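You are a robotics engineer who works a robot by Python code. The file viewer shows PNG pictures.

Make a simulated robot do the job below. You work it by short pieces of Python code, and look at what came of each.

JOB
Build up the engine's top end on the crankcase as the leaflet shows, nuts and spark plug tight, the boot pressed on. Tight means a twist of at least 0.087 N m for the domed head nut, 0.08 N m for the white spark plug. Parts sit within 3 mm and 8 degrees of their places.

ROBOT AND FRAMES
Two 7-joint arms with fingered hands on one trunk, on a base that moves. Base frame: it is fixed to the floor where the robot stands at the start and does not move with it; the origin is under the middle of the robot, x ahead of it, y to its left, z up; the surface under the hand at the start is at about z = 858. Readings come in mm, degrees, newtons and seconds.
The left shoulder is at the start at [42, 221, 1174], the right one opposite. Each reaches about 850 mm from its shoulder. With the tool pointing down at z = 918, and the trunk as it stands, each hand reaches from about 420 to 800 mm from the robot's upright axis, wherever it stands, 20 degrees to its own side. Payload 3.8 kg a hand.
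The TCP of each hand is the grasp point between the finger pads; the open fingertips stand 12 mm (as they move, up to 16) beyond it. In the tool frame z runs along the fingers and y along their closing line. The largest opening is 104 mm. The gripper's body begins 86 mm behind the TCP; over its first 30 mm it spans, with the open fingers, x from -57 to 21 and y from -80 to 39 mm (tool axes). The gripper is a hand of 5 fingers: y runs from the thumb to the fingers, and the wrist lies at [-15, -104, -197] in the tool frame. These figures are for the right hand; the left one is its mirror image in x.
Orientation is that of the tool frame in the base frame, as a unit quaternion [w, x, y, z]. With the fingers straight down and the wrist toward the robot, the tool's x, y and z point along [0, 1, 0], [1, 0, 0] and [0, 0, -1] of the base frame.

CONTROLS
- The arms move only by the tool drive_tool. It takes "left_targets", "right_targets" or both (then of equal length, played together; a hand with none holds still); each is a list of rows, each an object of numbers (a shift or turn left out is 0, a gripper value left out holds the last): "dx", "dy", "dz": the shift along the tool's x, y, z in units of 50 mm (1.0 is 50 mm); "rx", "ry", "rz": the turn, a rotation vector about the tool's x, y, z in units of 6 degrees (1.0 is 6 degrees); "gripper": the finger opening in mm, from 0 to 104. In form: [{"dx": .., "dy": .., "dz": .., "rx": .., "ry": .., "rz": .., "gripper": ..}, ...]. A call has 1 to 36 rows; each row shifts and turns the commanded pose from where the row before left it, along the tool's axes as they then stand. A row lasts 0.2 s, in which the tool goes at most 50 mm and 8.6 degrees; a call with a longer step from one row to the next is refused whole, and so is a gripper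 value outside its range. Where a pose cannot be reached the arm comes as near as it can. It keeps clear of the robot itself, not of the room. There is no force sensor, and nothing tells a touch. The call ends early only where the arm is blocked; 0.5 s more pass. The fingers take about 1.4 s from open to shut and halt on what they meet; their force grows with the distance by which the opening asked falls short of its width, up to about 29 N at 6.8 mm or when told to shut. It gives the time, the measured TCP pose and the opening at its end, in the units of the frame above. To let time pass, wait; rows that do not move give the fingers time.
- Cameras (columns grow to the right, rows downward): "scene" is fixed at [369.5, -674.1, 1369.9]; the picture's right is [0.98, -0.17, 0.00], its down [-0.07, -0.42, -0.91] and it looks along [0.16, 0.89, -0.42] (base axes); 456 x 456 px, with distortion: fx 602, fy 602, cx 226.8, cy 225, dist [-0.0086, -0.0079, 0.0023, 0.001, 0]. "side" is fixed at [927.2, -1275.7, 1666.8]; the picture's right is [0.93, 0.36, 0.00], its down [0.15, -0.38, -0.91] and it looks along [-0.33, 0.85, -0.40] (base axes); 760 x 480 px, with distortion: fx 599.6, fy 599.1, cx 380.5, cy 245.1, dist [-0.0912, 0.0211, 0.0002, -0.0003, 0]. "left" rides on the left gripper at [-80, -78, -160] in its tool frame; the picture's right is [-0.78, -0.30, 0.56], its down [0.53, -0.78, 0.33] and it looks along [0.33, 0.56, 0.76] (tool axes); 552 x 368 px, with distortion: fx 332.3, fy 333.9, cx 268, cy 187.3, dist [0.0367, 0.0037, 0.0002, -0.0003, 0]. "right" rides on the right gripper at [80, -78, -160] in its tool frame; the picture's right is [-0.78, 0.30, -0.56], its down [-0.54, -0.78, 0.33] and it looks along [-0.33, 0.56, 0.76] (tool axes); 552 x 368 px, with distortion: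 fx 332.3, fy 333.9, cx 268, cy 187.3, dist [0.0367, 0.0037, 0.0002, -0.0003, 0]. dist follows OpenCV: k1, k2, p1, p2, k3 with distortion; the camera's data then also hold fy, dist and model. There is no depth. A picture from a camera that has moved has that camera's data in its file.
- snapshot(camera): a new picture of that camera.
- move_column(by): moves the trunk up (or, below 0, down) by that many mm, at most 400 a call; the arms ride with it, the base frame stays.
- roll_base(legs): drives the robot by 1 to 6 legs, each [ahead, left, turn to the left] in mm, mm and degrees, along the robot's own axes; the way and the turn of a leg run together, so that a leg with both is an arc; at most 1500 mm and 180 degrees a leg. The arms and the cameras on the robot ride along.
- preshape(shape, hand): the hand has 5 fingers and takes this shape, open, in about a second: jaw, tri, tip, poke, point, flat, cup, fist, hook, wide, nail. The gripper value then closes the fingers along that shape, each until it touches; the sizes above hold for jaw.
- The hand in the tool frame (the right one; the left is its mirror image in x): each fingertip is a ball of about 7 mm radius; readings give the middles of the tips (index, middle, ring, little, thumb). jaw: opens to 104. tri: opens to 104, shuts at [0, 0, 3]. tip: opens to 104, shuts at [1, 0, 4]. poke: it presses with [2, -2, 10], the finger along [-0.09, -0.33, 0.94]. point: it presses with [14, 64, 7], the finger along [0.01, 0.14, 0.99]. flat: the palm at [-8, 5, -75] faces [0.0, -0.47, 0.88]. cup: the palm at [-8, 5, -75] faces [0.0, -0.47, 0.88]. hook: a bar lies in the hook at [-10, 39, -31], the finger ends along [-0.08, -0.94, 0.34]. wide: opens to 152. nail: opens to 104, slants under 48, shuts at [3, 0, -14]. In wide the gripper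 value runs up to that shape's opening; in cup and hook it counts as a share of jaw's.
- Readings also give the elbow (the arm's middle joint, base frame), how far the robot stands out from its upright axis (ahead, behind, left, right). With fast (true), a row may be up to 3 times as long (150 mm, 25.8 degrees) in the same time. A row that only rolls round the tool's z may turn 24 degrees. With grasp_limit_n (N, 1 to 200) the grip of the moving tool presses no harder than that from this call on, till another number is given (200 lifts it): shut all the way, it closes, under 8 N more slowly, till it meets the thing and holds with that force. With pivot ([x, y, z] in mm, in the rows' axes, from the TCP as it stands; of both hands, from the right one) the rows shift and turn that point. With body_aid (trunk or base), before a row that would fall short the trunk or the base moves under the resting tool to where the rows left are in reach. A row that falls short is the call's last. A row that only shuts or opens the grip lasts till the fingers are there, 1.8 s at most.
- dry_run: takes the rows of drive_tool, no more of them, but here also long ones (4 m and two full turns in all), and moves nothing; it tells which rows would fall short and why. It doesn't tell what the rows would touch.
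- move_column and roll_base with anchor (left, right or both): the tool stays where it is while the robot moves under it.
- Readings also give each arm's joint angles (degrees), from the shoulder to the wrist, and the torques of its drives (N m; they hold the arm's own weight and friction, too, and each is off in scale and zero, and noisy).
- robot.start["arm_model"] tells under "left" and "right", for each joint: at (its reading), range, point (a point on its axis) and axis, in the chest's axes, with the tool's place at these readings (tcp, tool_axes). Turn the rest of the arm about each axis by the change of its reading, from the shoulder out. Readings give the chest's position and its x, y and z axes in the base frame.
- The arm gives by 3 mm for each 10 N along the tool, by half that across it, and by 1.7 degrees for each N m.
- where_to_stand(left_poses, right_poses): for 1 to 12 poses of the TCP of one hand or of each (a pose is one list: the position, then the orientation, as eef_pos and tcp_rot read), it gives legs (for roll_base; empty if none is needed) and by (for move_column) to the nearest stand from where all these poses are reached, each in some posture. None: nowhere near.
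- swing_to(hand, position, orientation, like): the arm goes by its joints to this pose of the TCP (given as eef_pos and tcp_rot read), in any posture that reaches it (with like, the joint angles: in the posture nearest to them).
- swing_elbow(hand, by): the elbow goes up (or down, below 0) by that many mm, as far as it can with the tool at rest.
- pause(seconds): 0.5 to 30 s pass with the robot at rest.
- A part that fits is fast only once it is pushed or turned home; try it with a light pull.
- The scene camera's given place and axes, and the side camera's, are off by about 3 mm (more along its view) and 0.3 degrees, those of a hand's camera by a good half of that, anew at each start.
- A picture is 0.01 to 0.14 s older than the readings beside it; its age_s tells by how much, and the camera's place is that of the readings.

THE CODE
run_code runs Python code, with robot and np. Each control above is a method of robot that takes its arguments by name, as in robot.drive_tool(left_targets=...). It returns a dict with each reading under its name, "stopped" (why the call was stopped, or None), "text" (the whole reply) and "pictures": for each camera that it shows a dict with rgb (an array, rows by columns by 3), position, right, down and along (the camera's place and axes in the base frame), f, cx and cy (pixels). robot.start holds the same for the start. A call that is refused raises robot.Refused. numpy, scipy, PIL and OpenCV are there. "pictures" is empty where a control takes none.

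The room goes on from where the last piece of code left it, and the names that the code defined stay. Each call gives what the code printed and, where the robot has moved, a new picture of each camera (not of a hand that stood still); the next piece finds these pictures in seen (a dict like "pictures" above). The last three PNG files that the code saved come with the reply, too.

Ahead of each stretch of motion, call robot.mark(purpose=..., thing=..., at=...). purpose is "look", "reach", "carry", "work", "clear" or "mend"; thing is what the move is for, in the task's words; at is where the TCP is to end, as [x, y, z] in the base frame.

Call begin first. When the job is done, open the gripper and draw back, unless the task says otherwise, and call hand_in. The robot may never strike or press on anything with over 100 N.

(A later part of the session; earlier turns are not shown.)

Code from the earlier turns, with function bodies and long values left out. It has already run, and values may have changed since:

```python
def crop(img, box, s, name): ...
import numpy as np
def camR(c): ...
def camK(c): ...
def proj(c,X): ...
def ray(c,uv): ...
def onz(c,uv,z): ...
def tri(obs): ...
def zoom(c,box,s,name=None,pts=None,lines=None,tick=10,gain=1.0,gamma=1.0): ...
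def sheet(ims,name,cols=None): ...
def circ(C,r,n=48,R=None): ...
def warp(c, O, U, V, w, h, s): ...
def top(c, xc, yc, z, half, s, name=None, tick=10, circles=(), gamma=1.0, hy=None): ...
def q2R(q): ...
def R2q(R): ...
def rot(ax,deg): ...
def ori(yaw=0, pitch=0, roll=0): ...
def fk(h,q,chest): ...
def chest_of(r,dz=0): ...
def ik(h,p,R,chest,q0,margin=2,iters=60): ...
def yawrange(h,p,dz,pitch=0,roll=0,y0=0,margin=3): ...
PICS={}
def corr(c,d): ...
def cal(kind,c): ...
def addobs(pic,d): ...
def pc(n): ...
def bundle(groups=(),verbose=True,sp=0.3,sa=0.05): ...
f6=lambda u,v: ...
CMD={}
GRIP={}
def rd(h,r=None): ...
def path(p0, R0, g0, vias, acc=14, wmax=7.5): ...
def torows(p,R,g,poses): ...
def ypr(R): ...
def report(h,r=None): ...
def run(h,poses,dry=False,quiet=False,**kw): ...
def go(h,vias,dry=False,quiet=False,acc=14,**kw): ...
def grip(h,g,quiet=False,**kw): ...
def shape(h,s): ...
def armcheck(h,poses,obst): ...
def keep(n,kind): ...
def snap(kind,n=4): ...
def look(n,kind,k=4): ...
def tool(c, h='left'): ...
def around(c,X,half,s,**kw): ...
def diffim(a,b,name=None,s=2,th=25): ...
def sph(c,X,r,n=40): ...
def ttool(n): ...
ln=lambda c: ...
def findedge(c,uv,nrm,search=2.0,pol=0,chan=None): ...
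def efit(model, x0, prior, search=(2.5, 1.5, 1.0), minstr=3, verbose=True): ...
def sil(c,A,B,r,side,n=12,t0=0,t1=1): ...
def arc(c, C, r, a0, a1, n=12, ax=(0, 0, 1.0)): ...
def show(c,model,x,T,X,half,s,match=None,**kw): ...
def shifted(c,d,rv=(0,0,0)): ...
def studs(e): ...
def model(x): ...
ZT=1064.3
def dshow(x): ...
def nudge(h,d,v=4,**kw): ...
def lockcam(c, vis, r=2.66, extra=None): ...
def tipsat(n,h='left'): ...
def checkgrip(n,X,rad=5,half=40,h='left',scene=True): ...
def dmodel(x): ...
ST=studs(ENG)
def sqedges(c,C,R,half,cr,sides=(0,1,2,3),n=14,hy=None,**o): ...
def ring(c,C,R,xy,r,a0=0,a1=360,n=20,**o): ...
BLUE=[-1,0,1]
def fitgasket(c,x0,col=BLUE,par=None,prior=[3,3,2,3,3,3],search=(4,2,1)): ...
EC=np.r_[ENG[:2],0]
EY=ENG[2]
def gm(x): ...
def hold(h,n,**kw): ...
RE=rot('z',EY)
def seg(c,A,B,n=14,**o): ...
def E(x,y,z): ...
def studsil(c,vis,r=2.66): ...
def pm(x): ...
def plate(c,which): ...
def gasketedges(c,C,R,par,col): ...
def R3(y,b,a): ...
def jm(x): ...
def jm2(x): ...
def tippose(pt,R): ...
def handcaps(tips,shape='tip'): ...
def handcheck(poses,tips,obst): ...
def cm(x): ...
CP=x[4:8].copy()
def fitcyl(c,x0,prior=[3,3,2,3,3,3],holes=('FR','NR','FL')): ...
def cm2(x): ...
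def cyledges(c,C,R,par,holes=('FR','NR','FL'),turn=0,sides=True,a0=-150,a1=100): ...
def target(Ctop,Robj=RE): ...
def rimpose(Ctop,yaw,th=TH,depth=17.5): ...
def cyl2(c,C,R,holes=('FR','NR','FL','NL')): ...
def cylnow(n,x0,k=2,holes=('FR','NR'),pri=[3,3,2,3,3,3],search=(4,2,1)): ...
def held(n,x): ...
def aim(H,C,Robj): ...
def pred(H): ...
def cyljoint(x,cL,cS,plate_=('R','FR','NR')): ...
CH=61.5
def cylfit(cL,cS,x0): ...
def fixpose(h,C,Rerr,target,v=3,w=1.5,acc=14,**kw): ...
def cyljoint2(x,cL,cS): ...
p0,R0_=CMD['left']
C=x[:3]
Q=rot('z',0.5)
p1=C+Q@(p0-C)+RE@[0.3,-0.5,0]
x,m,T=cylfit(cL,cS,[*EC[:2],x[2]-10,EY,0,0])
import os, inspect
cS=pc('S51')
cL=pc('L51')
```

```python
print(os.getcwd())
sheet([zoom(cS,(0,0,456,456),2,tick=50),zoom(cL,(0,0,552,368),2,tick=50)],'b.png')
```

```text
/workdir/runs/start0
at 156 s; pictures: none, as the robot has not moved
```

View /workdir/runs/start0/b.png

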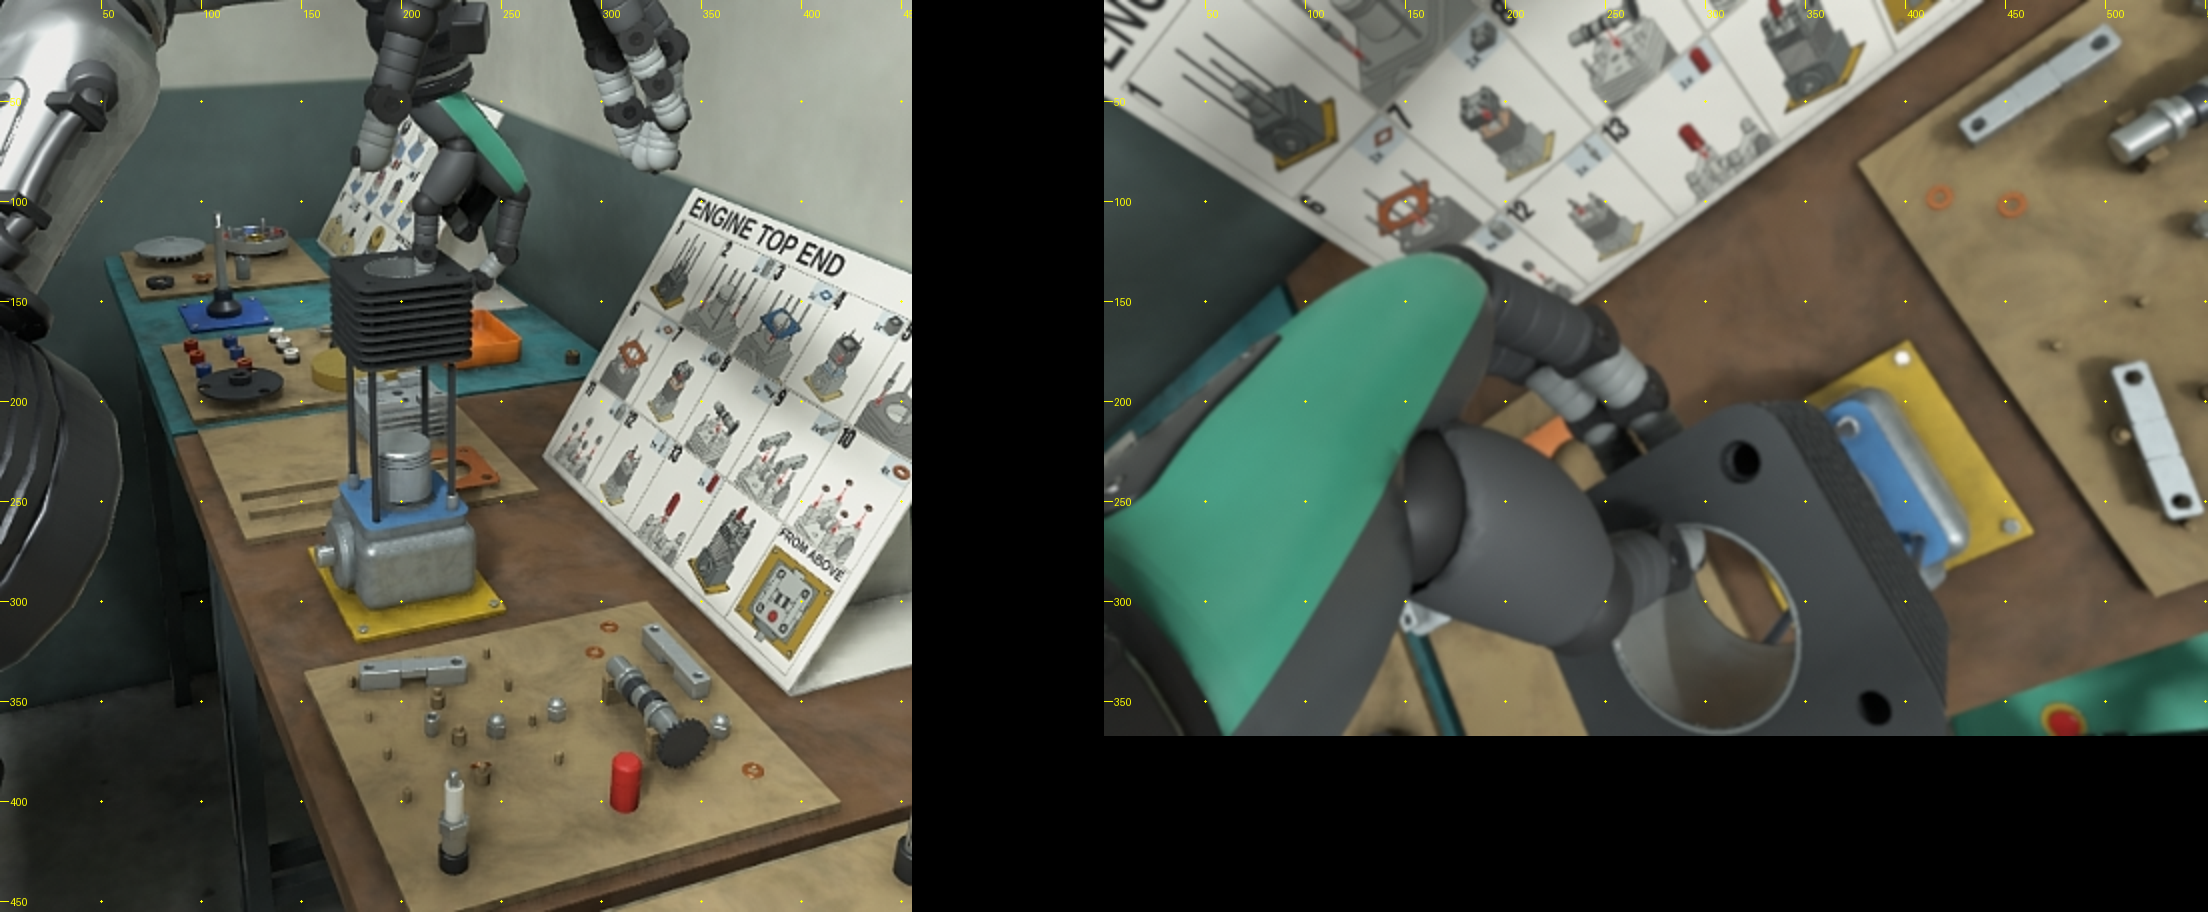

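```python
sheet([zoom(cS,(100,20,400,400),3,tick=50),zoom(cL,(0,0,552,368),2,tick=50)],'a.png')
report('left')
```

```text
left t 155.9 cmd [ 509.56  187.62 1104.52] read-cmd [0.74 1.48 0.78] rot [ 0.27 -0.05  0.23] ypr [13.03 20.96  1.17] w 17.4 stop None
   q [128.1, 45.8, -106.1, 94.4, 97.9, -88.2, 58.5] tq [18.38, -0.99, 8.64, -2.41, -0.1, 0.22, 0.0] chest [3.0, 0.3, 1180.0]
   tips [[-8.5, 14.1, 3.6], [8.2, 15.7, 2.8], [24.7, -3.8, -66.6], [37.2, -5.4, -70.7], [0.0, -15.0, 3.0]]
at 156 s; pictures: none, as the robot has not moved
```

```python
robot.mark(purpose='carry',thing='cylinder',at=[508.6,187.4,980])
p0=CMD['left'][0]
go('left',[dict(p=p0+RE@[-1,-0.2,0]+[0,0,-8],v=5,b=3),dict(p=p0+RE@[-1,-0.2,0]+[0,0,-40],v=7)],acc=2)
cL=look('L52','left',2); cS=look('S52','scene',2)
sheet([zoom(cS,(130,80,330,330),3.6,tick=50),zoom(cL,(100,100,552,368),2.4,tick=50)],'a.png')
```

```text
left t 158.0 cmd [ 508.62  187.24 1064.52] read-cmd [-0.22  2.16 -0.12] rot [ 0.27 -0.05  0.23] ypr [13.03 20.96  1.17] w 17.4 stop None
   q [125.7, 47.4, -108.5, 98.3, 95.2, -84.0, 60.9] tq [18.1, -1.08, 8.7, -1.99, 0.2, 0.01, 0.02] chest [4.7, 0.8, 1177.9]
   tips [[-8.5, 14.1, 3.6], [8.2, 15.7, 2.8], [24.7, -3.8, -66.6], [37.2, -5.4, -70.7], [0.0, -15.0, 3.0]]
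at 158 s; pictures: scene, left, side
```

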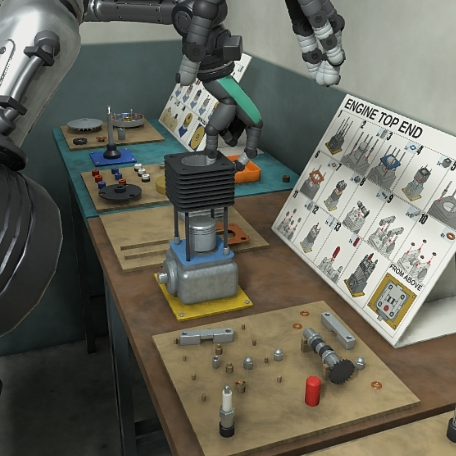

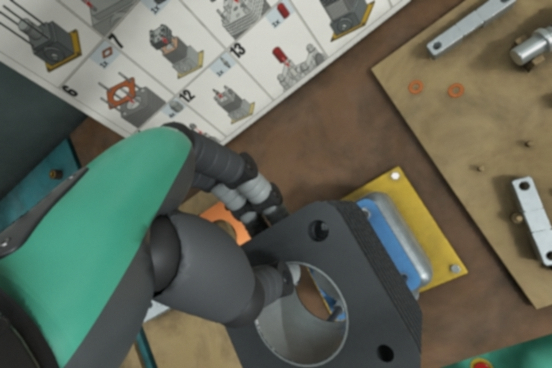

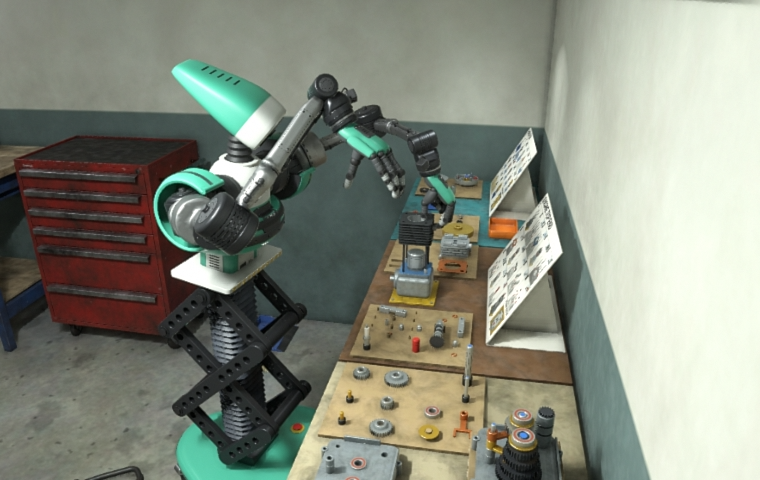

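```python
p0=CMD['left'][0]
go('left',[dict(p=p0+[0,0,-34],v=8,b=3),dict(p=p0+[0,0,-46],v=3)],acc=2)
cL=look('L53','left',2); cS=look('S53','scene',2)
sheet([zoom(cS,(130,80,330,330),3.6,tick=50),zoom(cL,(100,100,552,368),2.4,tick=50)],'a.png')
```

```text
left t 160.7 cmd [ 508.62  187.24 1018.52] read-cmd [-0.02  1.76  2.08] rot [ 0.27 -0.05  0.23] ypr [13.03 20.96  1.17] w 17.5 stop None
   q [122.1, 48.2, -110.9, 100.5, 91.6, -79.3, 63.0] tq [18.19, -0.92, 8.9, -1.45, -0.03, 0.1, 0.02] chest [4.4, 1.0, 1178.7]
   tips [[-8.5, 14.1, 3.6], [8.2, 15.7, 2.8], [24.7, -3.8, -66.6], [37.2, -5.4, -70.7], [0.0, -15.0, 3.0]]
at 161 s; pictures: scene, left, side
```

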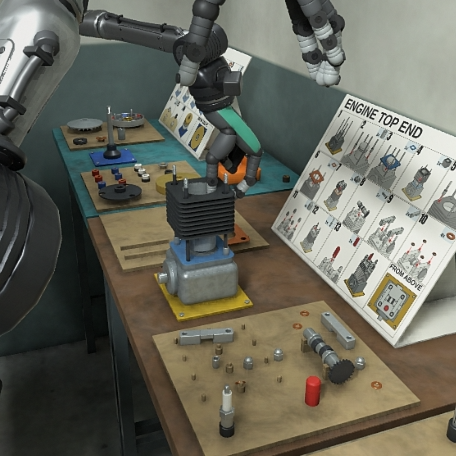

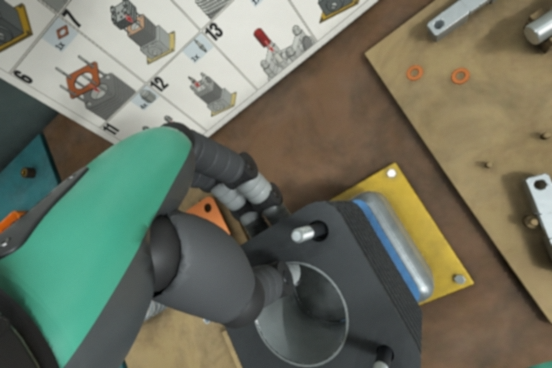

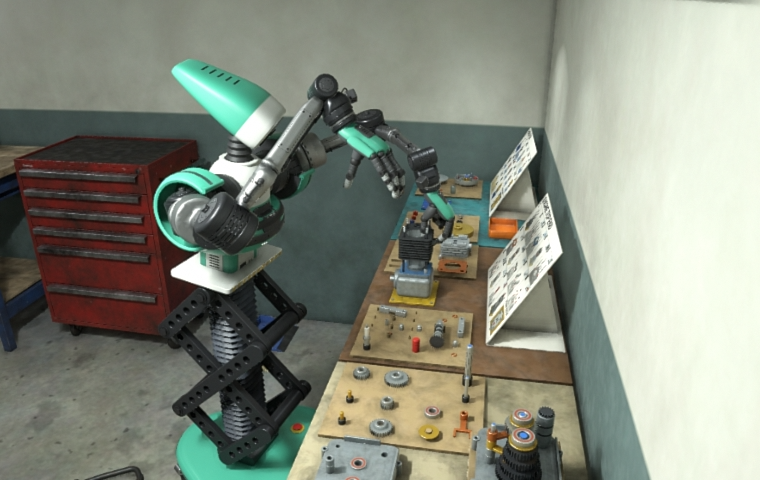

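```python
cL=look('L53','left',4); cS=look('S53','scene',4)
def cj3(x):
    b=shifted(cL,x[6:9],x[9:12]); C=x[:3]; R=R3(*x[3:6]); Hh=CP[0]; hh=x[12]
    f=lambda c,a,b_,n=10,**o:(c,C+np.linspace(a,b_,n)@R.T,o)
    out=[ring(b,C,R,(0,0),CP[1],-200,-10,n=36,pol=-1),ring(b,C,R,(31.06,-31.06),CP[2],-140,50,n=14),ring(b,C,R,(-31.06,-31.06),CP[3],-100,60,n=10),f(b,[Hh,-32,0],[Hh,-19,0],6),
         f(b,[30,-Hh,-hh],[-30,-Hh,-hh],14)]
    out+=plate(b,['R','FR'])+studsil(b,dict(FR=(C[2]+10,1062)))
    out+=[f(cS,[-30,Hh,0],[8,Hh,0],12),f(cS,[-24,-Hh,-hh],[26,-Hh,-hh],16),f(cS,[-Hh,28,-hh],[-Hh,-10,-hh],8),ring(cS,C,R,(0,0),CP[1],120,300,14,pol=-1,w=.6)]
    return out
x,T=efit(cj3,[*E(0,0,1033.4),EY,0,0]+[0]*6+[61.2],[3,3,3,3,4,3]+[.8]*3+[.05]*3+[.2],search=(4,2.5,1.5,1))
R=R3(*x[3:6]); B=x[:3]+R@[0,0,-CH]; print('top off',RE.T@(x[:3]-EC),'bottom off',RE.T@(B-EC),'yaw %.2f'%(x[3]-EY),x[4:6])
sheet([show(cL,cj3,x,T,E(0,-25,1033),110,4,gamma=.7),show(cS,cj3,x,T,E(0,0,1000),55,8,gamma=.7)],'a.png')
```

```text
fit [ 473.09  181.18 1033.67   10.94    0.57   -0.84   -1.09   -0.79    1.7    -0.02   -0.22    0.03   57.33] sd [0.08 0.18 0.16 0.11 0.31 0.08 0.13 0.32 0.23 0.05 0.03 0.05 0.19] rms 0.26
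top off [  -1.      1.05 1033.67] bottom off [ -1.61   0.14 972.18] yaw 0.16 [ 0.57 -0.84]
at 161 s; pictures: a.png
```

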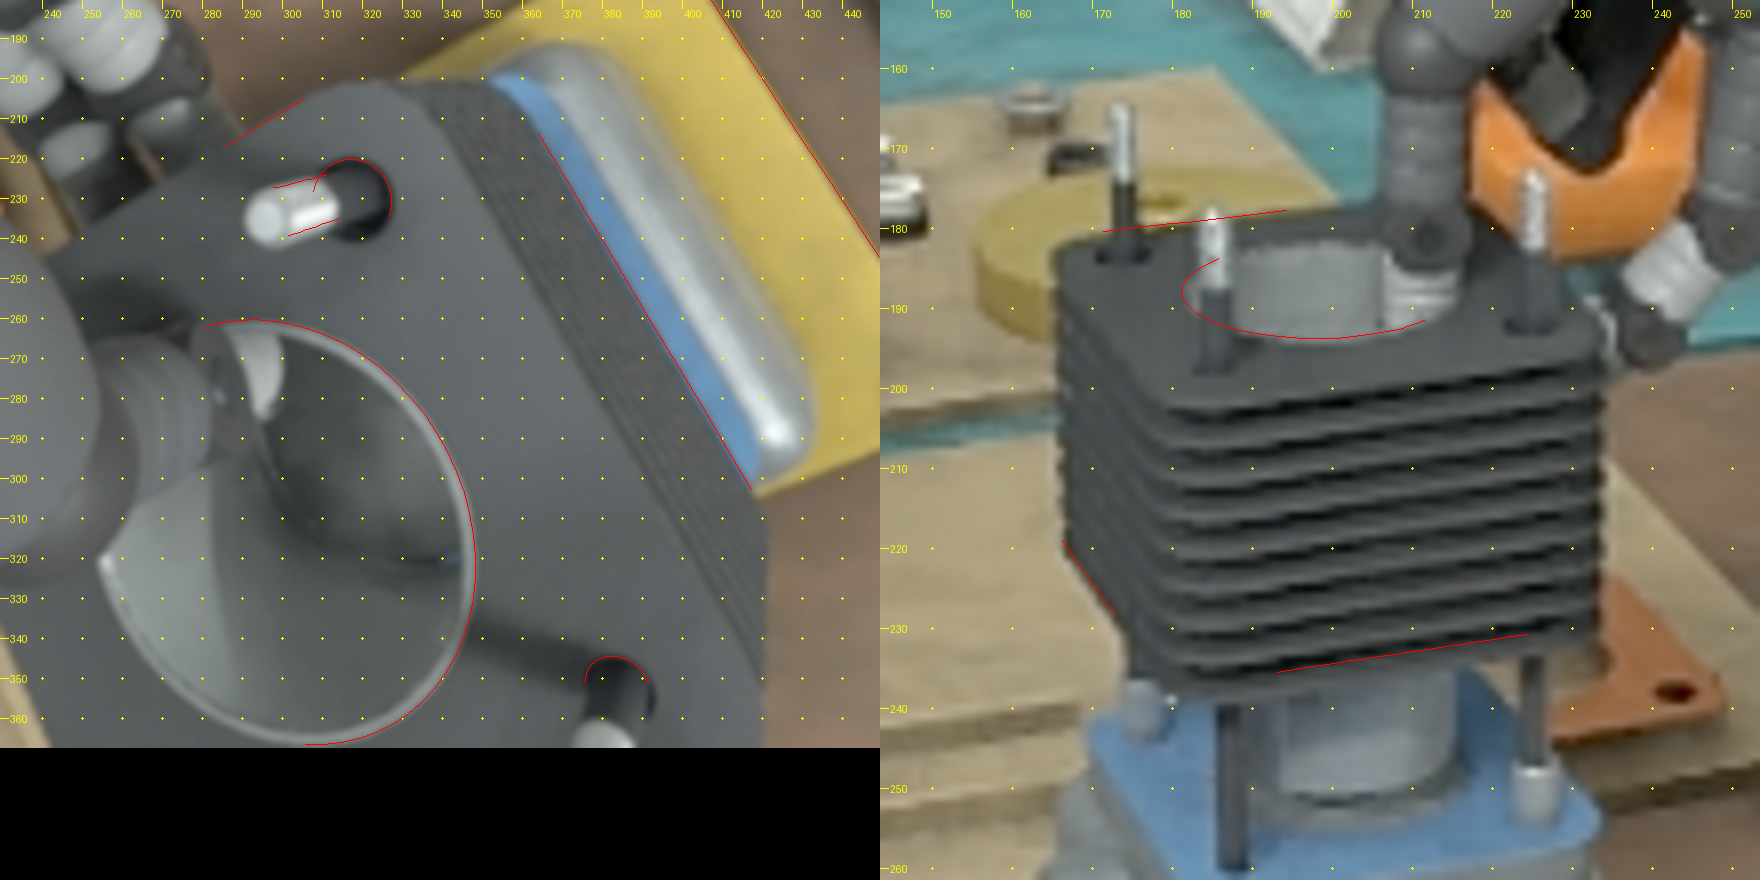

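```python
p0=CMD['left'][0]
go('left',[dict(p=p0+RE@[0.3,-0.3,0]+[0,0,-28],v=7,b=2),dict(p=p0+RE@[0.3,-0.3,0]+[0,0,-36.5],v=2)],acc=2)
cL=look('L54','left',2); cS=look('S54','scene',4)
sheet([around(cS,E(0,0,980),60,7,gamma=.7),zoom(cL,(100,100,552,368),2.4,tick=50,gamma=.7)],'a.png')
```

```text
left t 163.4 cmd [508.97 187.   982.02] read-cmd [-0.47  2.8   6.28] rot [-0.06 -0.27  0.12] ypr [12.77 20.81  0.78] w 18.2 stop None
   q [118.7, 48.7, -111.7, 101.3, 88.4, -76.0, 64.1] tq [12.08, -0.71, 5.35, -0.38, 0.25, -0.05, 0.01] chest [3.1, -0.1, 1177.9]
   tips [[-10.0, 14.0, 1.4], [9.0, 15.5, 1.6], [24.7, -3.8, -66.6], [37.2, -5.4, -70.7], [-0.2, -15.6, 2.8]]
at 163 s; pictures: scene, left, side
```

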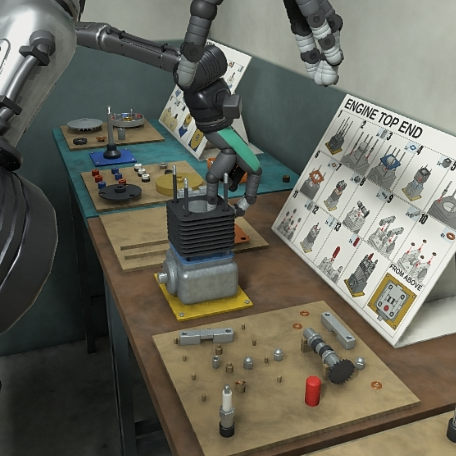

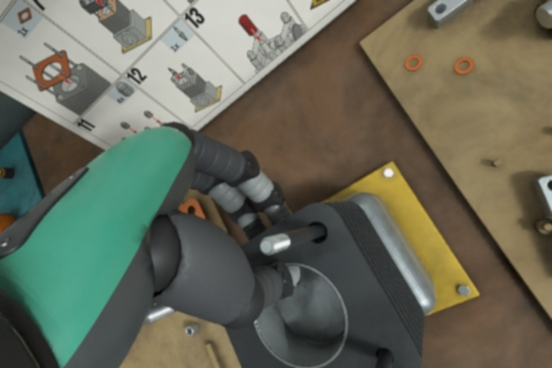

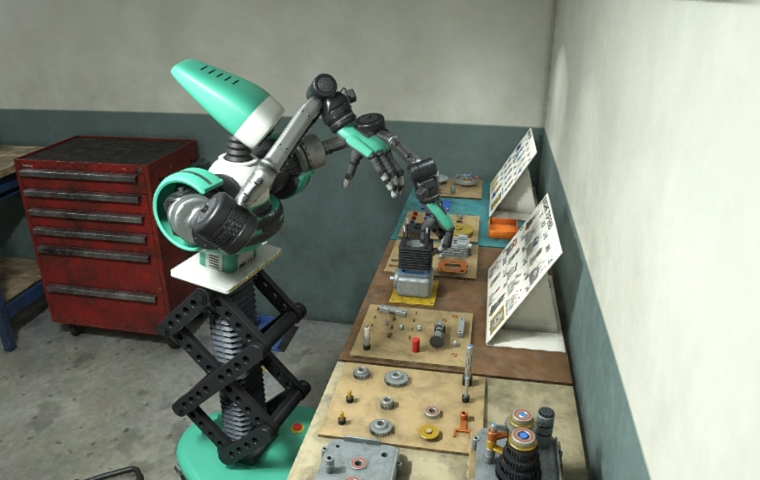

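```python
cL=look('L54','left',4); cS=look('S54','scene',6); cD=look('D54','side',6)
def cj4(x):
    b=shifted(cL,x[6:9],x[9:12]); C=x[:3]; R=R3(*x[3:6]); Hh=CP[0]
    f=lambda c,a,b_,n=10,**o:(c,C+np.linspace(a,b_,n)@R.T,o)
    out=[ring(b,C,R,(0,0),CP[1],-200,-10,n=36,pol=-1),ring(b,C,R,(31.06,-31.06),CP[2],-140,50,n=14),ring(b,C,R,(-31.06,-31.06),CP[3],-100,60,n=10),f(b,[Hh,-32,0],[Hh,-19,0],6)]
    out+=plate(b,['R','FR'])+studsil(b,dict(FR=(C[2]+15,1062)))
    out+=[f(cS,[-30,Hh,0],[8,Hh,0],12),ring(cS,C,R,(0,0),CP[1],120,300,14,pol=-1,w=.6)]
    return out
x,T=efit(cj4,[*E(0,0,1000),EY,0,0]+[0]*6,[2,2,4,1,2,2]+[.8]*3+[.05]*3,search=(4,2.5,1.5,1))
R=R3(*x[3:6]); B=x[:3]+R@[0,0,-CH]; print('top off',RE.T@(x[:3]-EC),'bottom off',RE.T@(B-EC),'yaw %.2f'%(x[3]-EY),x[4:6])
sheet([show(cL,cj4,x,T,E(0,-25,1000),110,4,gamma=.7),show(cS,cj4,x,T,E(0,0,970),50,9,gamma=.7)],'a.png')
sheet([around(cS,E(0,-40,935),45,12,gamma=.6,tick=0),around(cD,E(0,-40,945),36,15,gamma=.6,tick=0)],'b.png')
```

```text
fit [ 473.54  181.56 1003.34   10.49   -1.12   -1.48   -1.96   -0.29    1.82    0.02   -0.28    0.01] sd [0.1  0.16 0.24 0.15 0.47 0.3  0.11 0.29 0.41 0.05 0.04 0.04] rms 0.22
top off [  -0.49    1.34 1003.34] bottom off [  0.7   -0.25 941.87] yaw -0.29 [-1.12 -1.48]
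at 163 s; pictures: a.png
```

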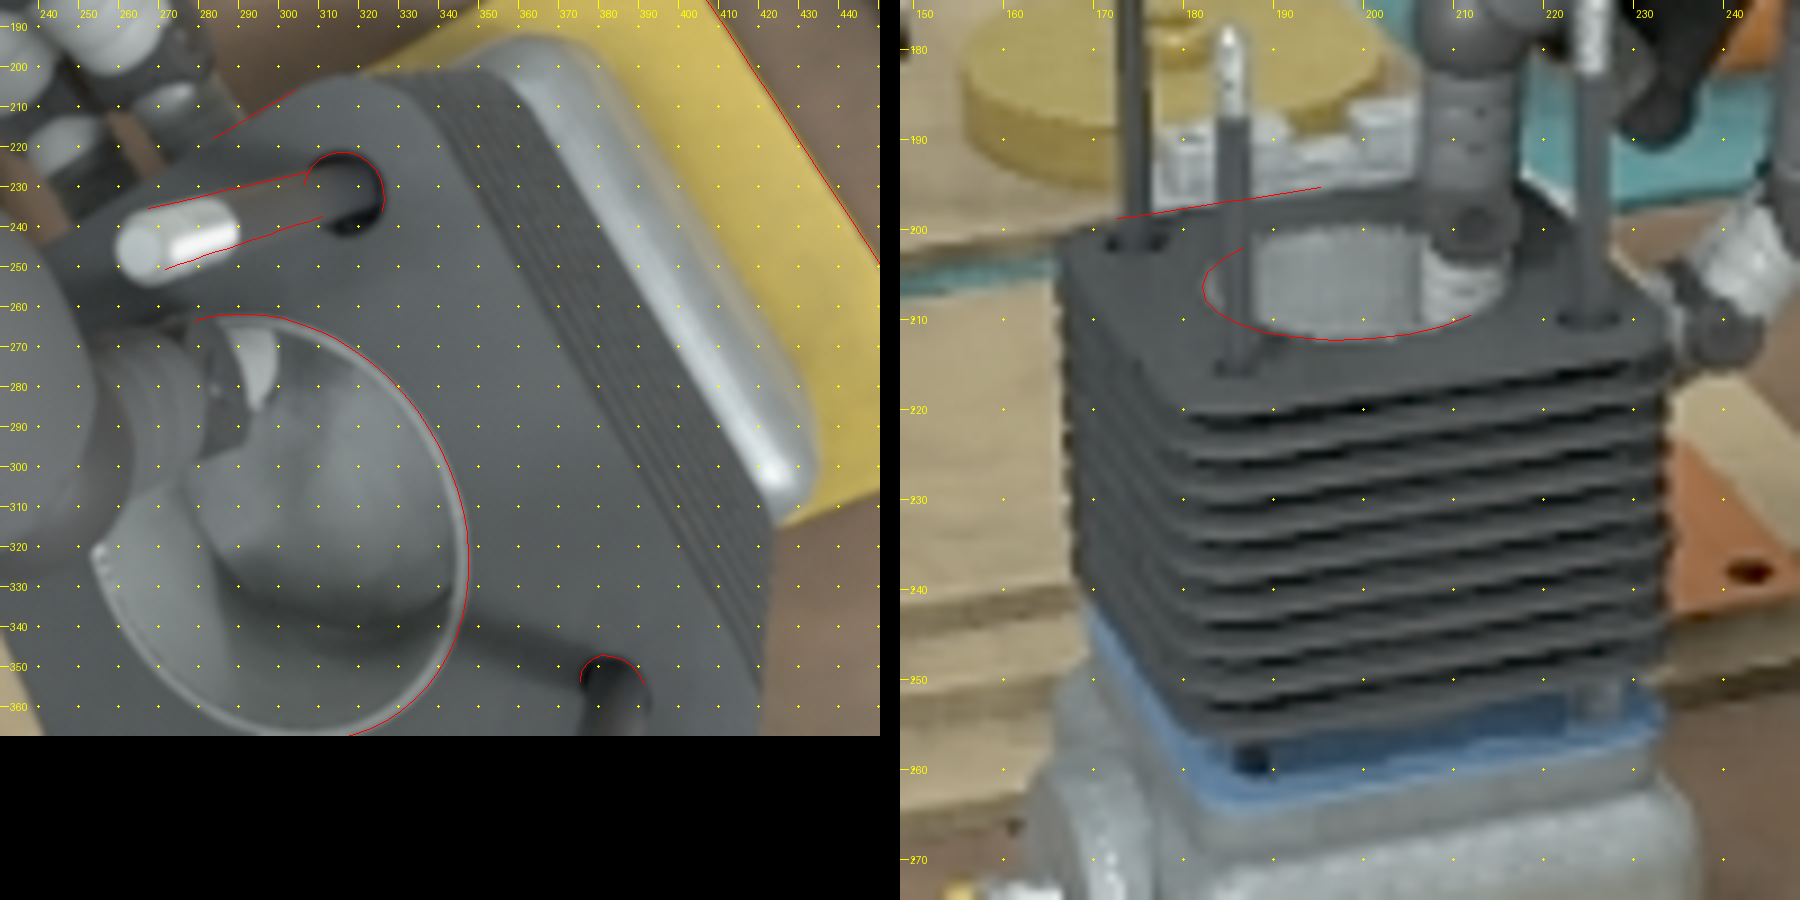

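```python
print([(k,v[0]) for k,v in PICS.items()])
ims=[]
for n in PICS:
    if PICS[n][0]=='left':
        c=pc(n); 
        for s in ('FR','NL'):
            X=np.r_[ST[s],932]; d=X-c['position']
            if d@c['along']>50:
                u=proj(c,X)
                if 15<u[0]<537 and 15<u[1]<353: print(n,s,u.round(),round(np.linalg.norm(d)),end=' | ')
```

```text
[('S0', 'scene'), ('D0', 'side'), ('L0', 'left'), ('R0', 'right'), ('L1', 'left'), ('S1', 'scene'), ('L2', 'left'), ('S2', 'scene'), ('D2', 'side'), ('L3', 'left'), ('S3', 'scene'), ('R3', 'right'), ('L4', 'left'), ('S4', 'scene'), ('L5', 'left'), ('S5', 'scene'), ('L6', 'left'), ('S6', 'scene'), ('L7', 'left'), ('S7', 'scene'), ('L8', 'left'), ('S8', 'scene'), ('S9', 'scene'), ('L9', 'left'), ('L10', 'left'), ('S10', 'scene'), ('L11', 'left'), ('S11', 'scene'), ('L12', 'left'), ('S12', 'scene'), ('S13', 'scene'), ('L13', 'left'), ('L14', 'left'), ('S14', 'scene'), ('L15', 'left'), ('S15', 'scene'), ('L16', 'left'), ('S16', 'scene'), ('L17', 'left'), ('S17', 'scene'), ('D17', 'side'), ('L18', 'left'), ('S18', 'scene'), ('L19', 'left'), ('L20', 'left'), ('S20', 'scene'), ('L21', 'left'), ('S21', 'scene'), ('L22', 'left'), ('S22', 'scene'), ('L23', 'left'), ('S23', 'scene'), ('L24', 'left'), ('S24', 'scene'), ('L25', 'left'), ('S25', 'scene'), ('L26', 'left'), ('S26', 'scene'), ('L27', 'left'), ('S27', 'scene'), ('L28', 'left'), ('S28', 'scene'), ('L29', 'left'), ('L30', 'left'), ('S30', 'scene'), ('L31', 'left'), ('S31', 'scene'), ('L32', 'left'), ('S32', 'scene'), ('L33', 'left'), ('L34', 'left'), ('S34', 'scene'), ('D34', 'side'), ('L35', 'left'), ('L36', 'left'), ('S36', 'scene'), ('L37', 'left'), ('L38', 'left'), ('S38', 'scene'), ('D38', 'side'), ('L39', 'left'), ('S39', 'scene'), ('L40', 'left'),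 ('L41', 'left'), ('S41', 'scene'), ('L42', 'left'), ('S42', 'scene'), ('L43', 'left'), ('L44', 'left'), ('L45', 'left'), ('S45', 'scene'), ('L46', 'left'), ('S46', 'scene'), ('L47', 'left'), ('S47', 'scene'), ('L48', 'left'), ('S48', 'scene'), ('L49', 'left'), ('S49', 'scene'), ('L50', 'left'), ('S50', 'scene'), ('L51', 'left'), ('S51', 'scene'), ('L52', 'left'), ('S52', 'scene'), ('L53', 'left'), ('S53', 'scene'), ('L54', 'left'), ('S54', 'scene'), ('D54', 'side')]
L0 FR [480. 194.] 427 | L0 NL [479. 278.] 408 | L6 FR [364. 281.] 333 | L7 FR [363. 279.] 327 | L8 FR [359. 276.] 316 | L9 FR [349. 274.] 293 | L11 FR [351. 192.] 352 | L11 NL [364. 281.] 328 | L12 FR [350. 188.] 343 | L12 NL [363. 279.] 319 | L13 FR [337. 178.] 321 | L13 NL [349. 273.] 295 | L14 NL [447.  87.] 186 | L17 FR [379. 226.] 324 | L17 NL [351. 323.] 320 | L18 NL [478. 115.] 175 | L21 NL [468.  43.] 141 | L22 FR [378. 237.] 321 | L22 NL [348. 335.] 320 | L23 FR [375. 234.] 319 | L23 NL [346. 332.] 317 | L24 FR [366. 229.] 302 | L24 NL [335. 332.] 300 | L25 FR [366. 227.] 301 | L25 NL [334. 330.] 299 | L26 FR [274. 172.] 249 | L26 NL [192. 221.] 294 | L27 FR [267. 173.] 241 | L27 NL [183. 224.] 287 | L32 FR [114.  77.] 429 | L32 NL [167.  58.] 362 | L33 FR [89. 59.] 416 | L33 NL [143.  36.] 348 | L34 FR [90. 58.] 418 | L34 NL [144.  35.] 350 | L35 FR [91. 59.] 417 | L35 NL [145.  36.] 348 | L36 FR [93. 60.] 418 | L36 NL [147.  38.] 350 | L37 FR [103.  69.] 423 | L37 NL [158.  48.] 356 | L38 FR [334. 259.] 387 | L38 NL [418. 289.] 361 | L47 FR [519.  98.] 392 | L47 NL [488. 191.] 379 | L48 FR [362. 214.] 370 | L48 NL [340. 292.] 387 | L49 FR [373. 212.] 364 | L49 NL [352. 293.] 381 | L50 FR [372. 211.] 364 | L50 NL [352. 292.] 381 | L51 FR [372. 214.] 353 | L51 NL [350. 297.] 371 | L52 FR [365. 215.]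 314 | L52 NL [341. 307.] 333 | L53 FR [357. 217.] 269 | L53 NL [329. 323.] 292 | L54 FR [348. 223.] 238 | L54 NL [317. 343.] 263 |
at 163 s; pictures: none, as the robot has not moved
```

View /workdir/runs/start0/b.png

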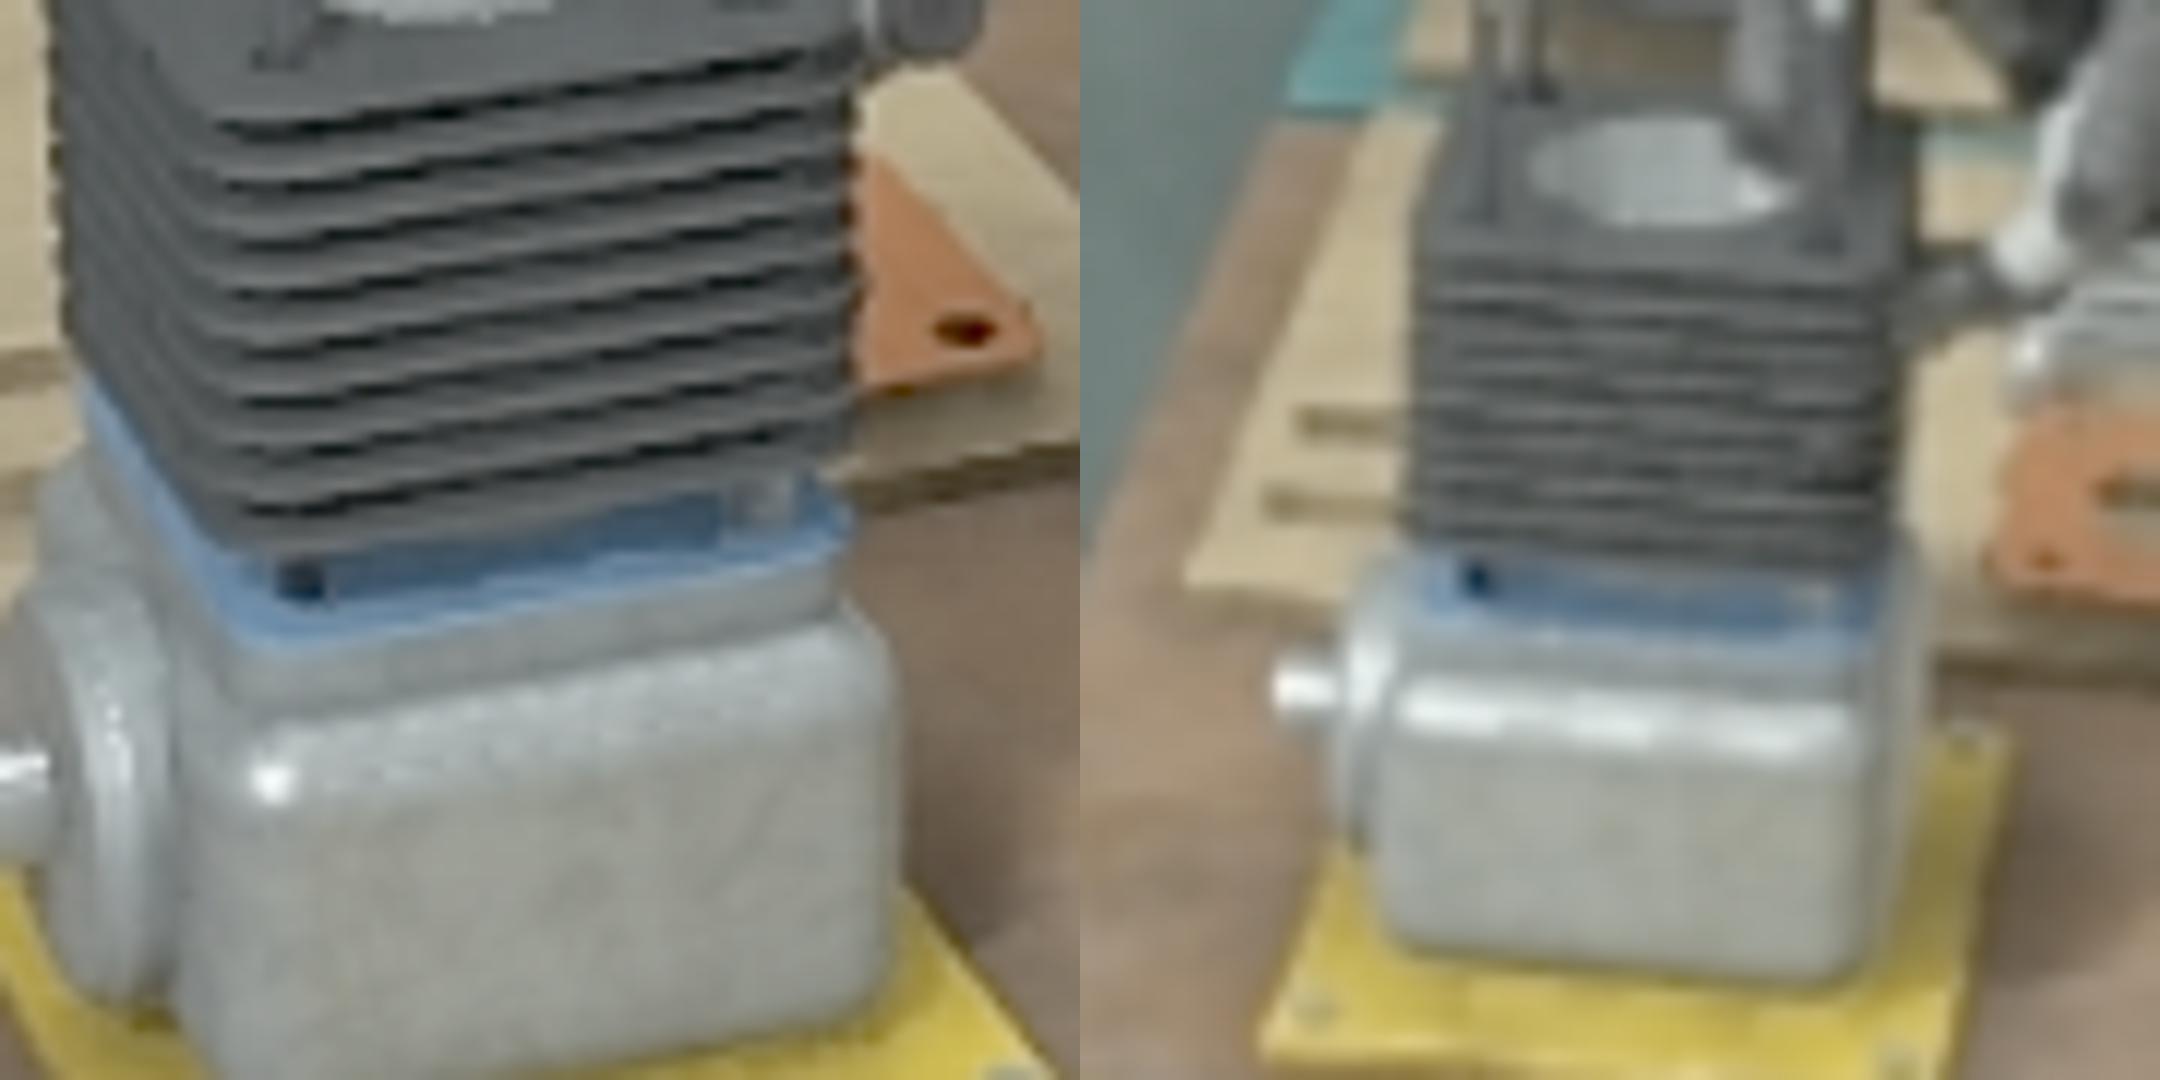

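```python
FR=np.r_[ST['FR'],932]; NL=np.r_[ST['NL'],932]
ims=[around(pc(n),X,h,240/h,gamma=.7,tick=0) for n,X,h in [('L6',FR,22),('L9',FR,22),('L11',FR,22),('L13',NL,22),('L17',FR,22),('L26',FR,25),('L27',FR,25),('L14',NL,30)]]
sheet(ims,'a.png',4)
ims=[around(pc(n),E(0,0,935),40,9,gamma=.7,tick=0) for n in ['S0','S11','S17','S30']]
sheet(ims,'b.png',2)
```

```text
at 163 s; pictures: a.png, b.png
```

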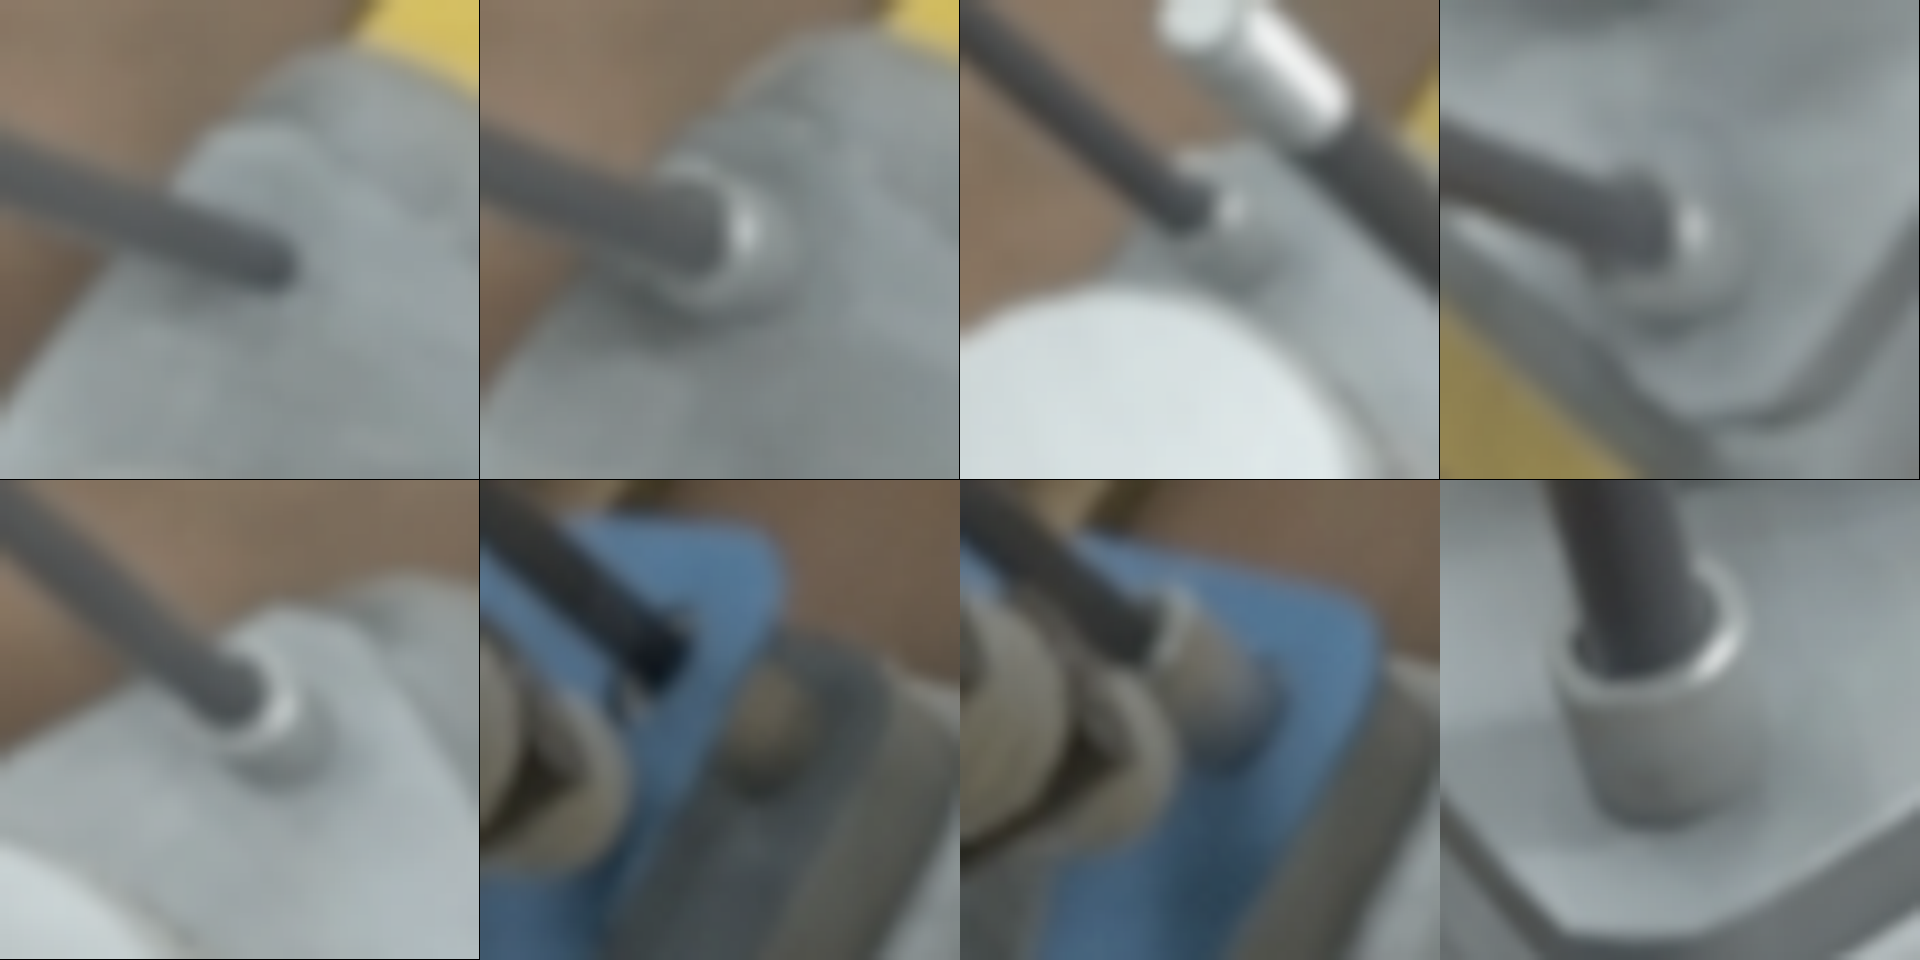

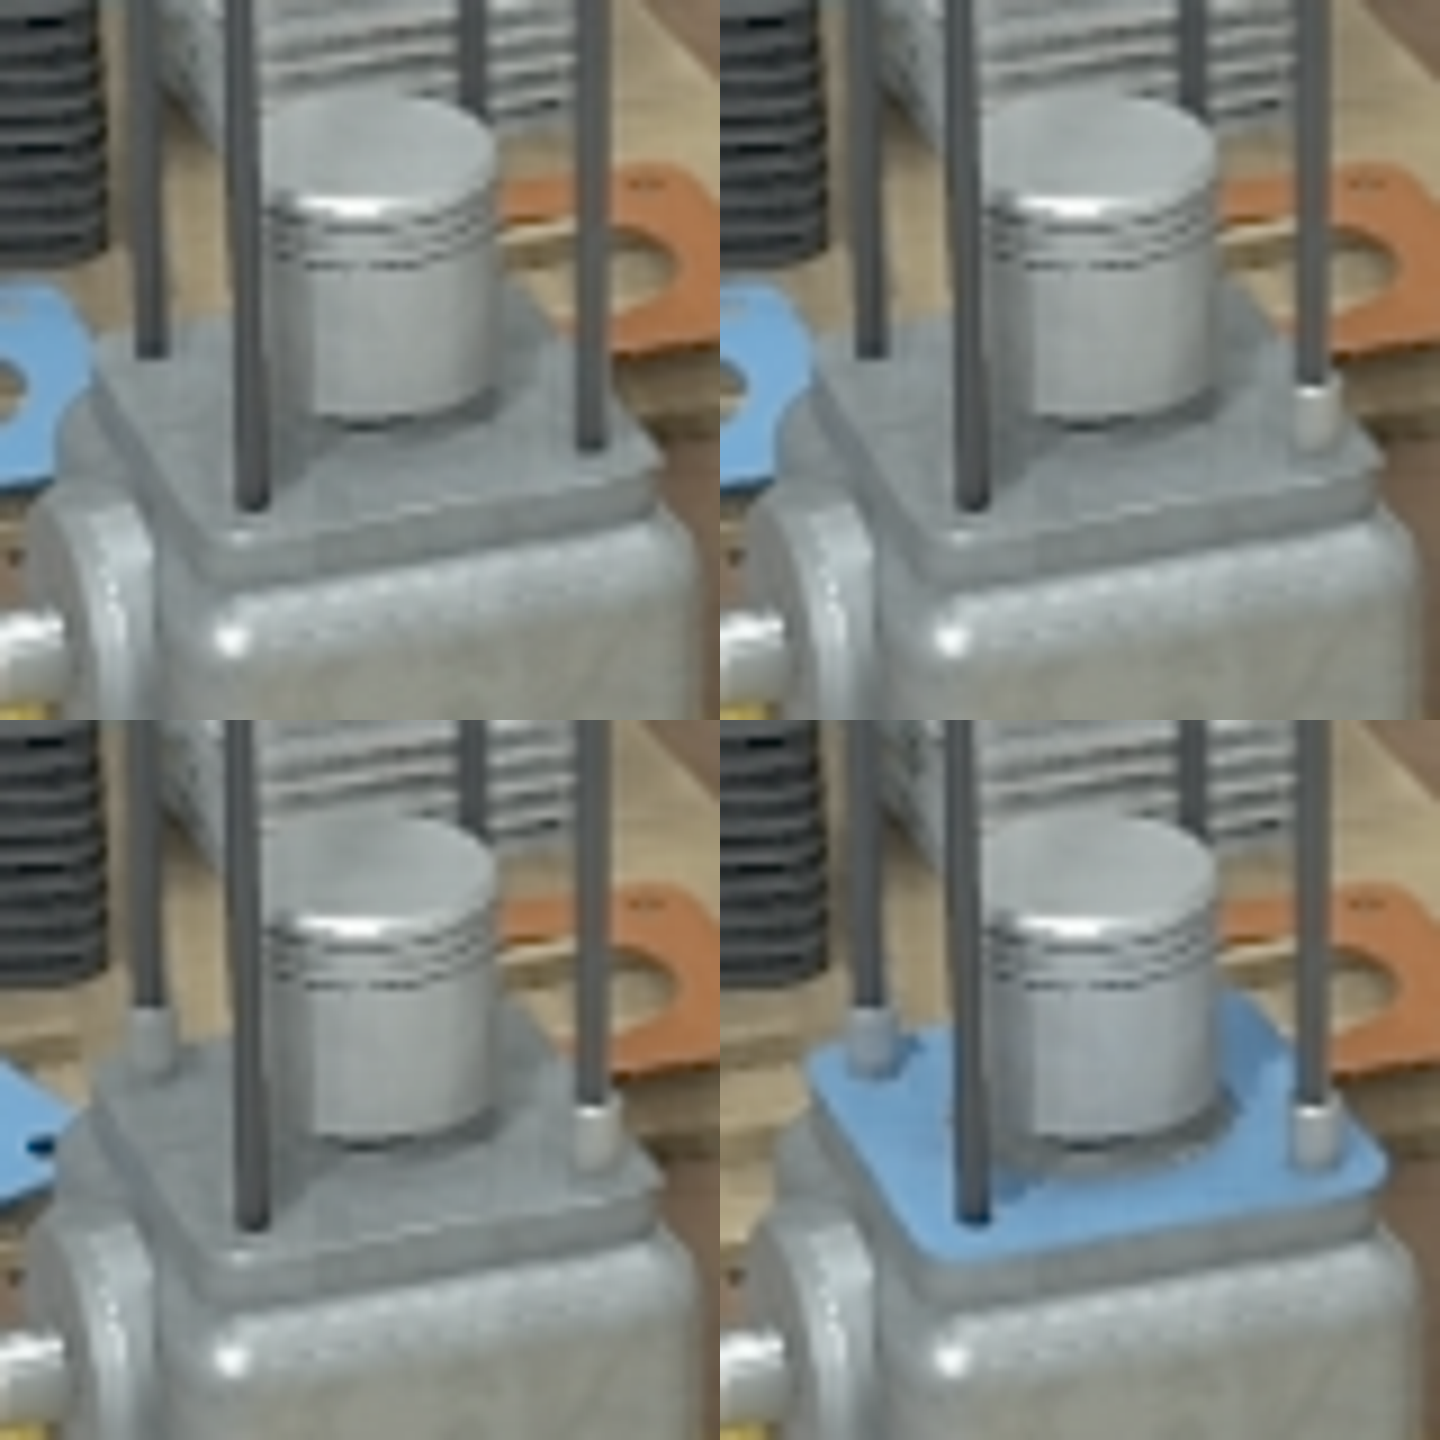

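```python
robot.mark(purpose='work',thing='cylinder',at=[509,187,985])
p0,R0=CMD['left']; Cc=E(0,0,0); 
def wig(z,dx,dy,yaw,p0=p0,R0=R0):
    Q=rot('z',yaw); p=Cc+Q@(p0-Cc)+RE@[dx,dy,0]; p[2]=z; return (p,Q@R0,GRIP['left'])
poses=[wig(984.5,0,0,0),wig(987,0,-0.2,0),wig(988,0.3,-0.4,0)]
for k in range(1,17):
    a=2*np.pi*k/8; r=1.3*min(1,k/2)*min(1,(16-k)/2)
    poses.append(wig(988-3.0*k/16,0.3+r*np.cos(a),-0.4+r*np.sin(a),0.8*np.sin(2*np.pi*k/5.33)))
run('left',poses)
cL=look('L55','left',4); cS=look('S55','scene',4)
x,T=efit(cj4,[*E(0,0,1002),EY,0,0]+[0]*6,[2,2,4,1,2,2]+[.8]*3+[.05]*3,search=(4,2.5,1.5,1))
R=R3(*x[3:6]); B=x[:3]+R@[0,0,-CH]; print('top off',RE.T@(x[:3]-EC),'bottom off',RE.T@(B-EC),'yaw %.2f'%(x[3]-EY),x[4:6])
sheet([show(cL,cj4,x,T,E(0,-25,1000),110,4,gamma=.7),show(cS,cj4,x,T,E(0,0,970),50,9,gamma=.7)],'a.png')
```

```text
left t 167.5 cmd [509.34 186.67 985.  ] read-cmd [0.76 1.33 4.5 ] rot [ 0.07 -0.26 -0.08] ypr [12.63 20.8   0.92] w 17.6 stop None
   q [119.3, 48.4, -112.3, 101.3, 88.8, -75.9, 64.0] tq [14.99, -0.94, 6.53, -1.18, -0.21, 0.2, 0.04] chest [3.4, -0.1, 1177.4]
   tips [[-9.9, 14.3, 3.0], [9.6, 15.8, 2.2], [24.7, -3.8, -66.6], [37.2, -5.4, -70.7], [-0.2, -15.6, 2.8]]
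fit [ 473.5   181.39 1003.37   10.41   -1.12   -1.4    -0.63   -1.17    1.69    0.01   -0.26    0.03] sd [0.1  0.16 0.24 0.15 0.46 0.3  0.12 0.29 0.4  0.05 0.04 0.05] rms 0.24
top off [  -0.56    1.18 1003.37] bottom off [  0.64  -0.33 941.9 ] yaw -0.36 [-1.12 -1.4 ]
at 167 s; pictures: scene, side, a.png
```

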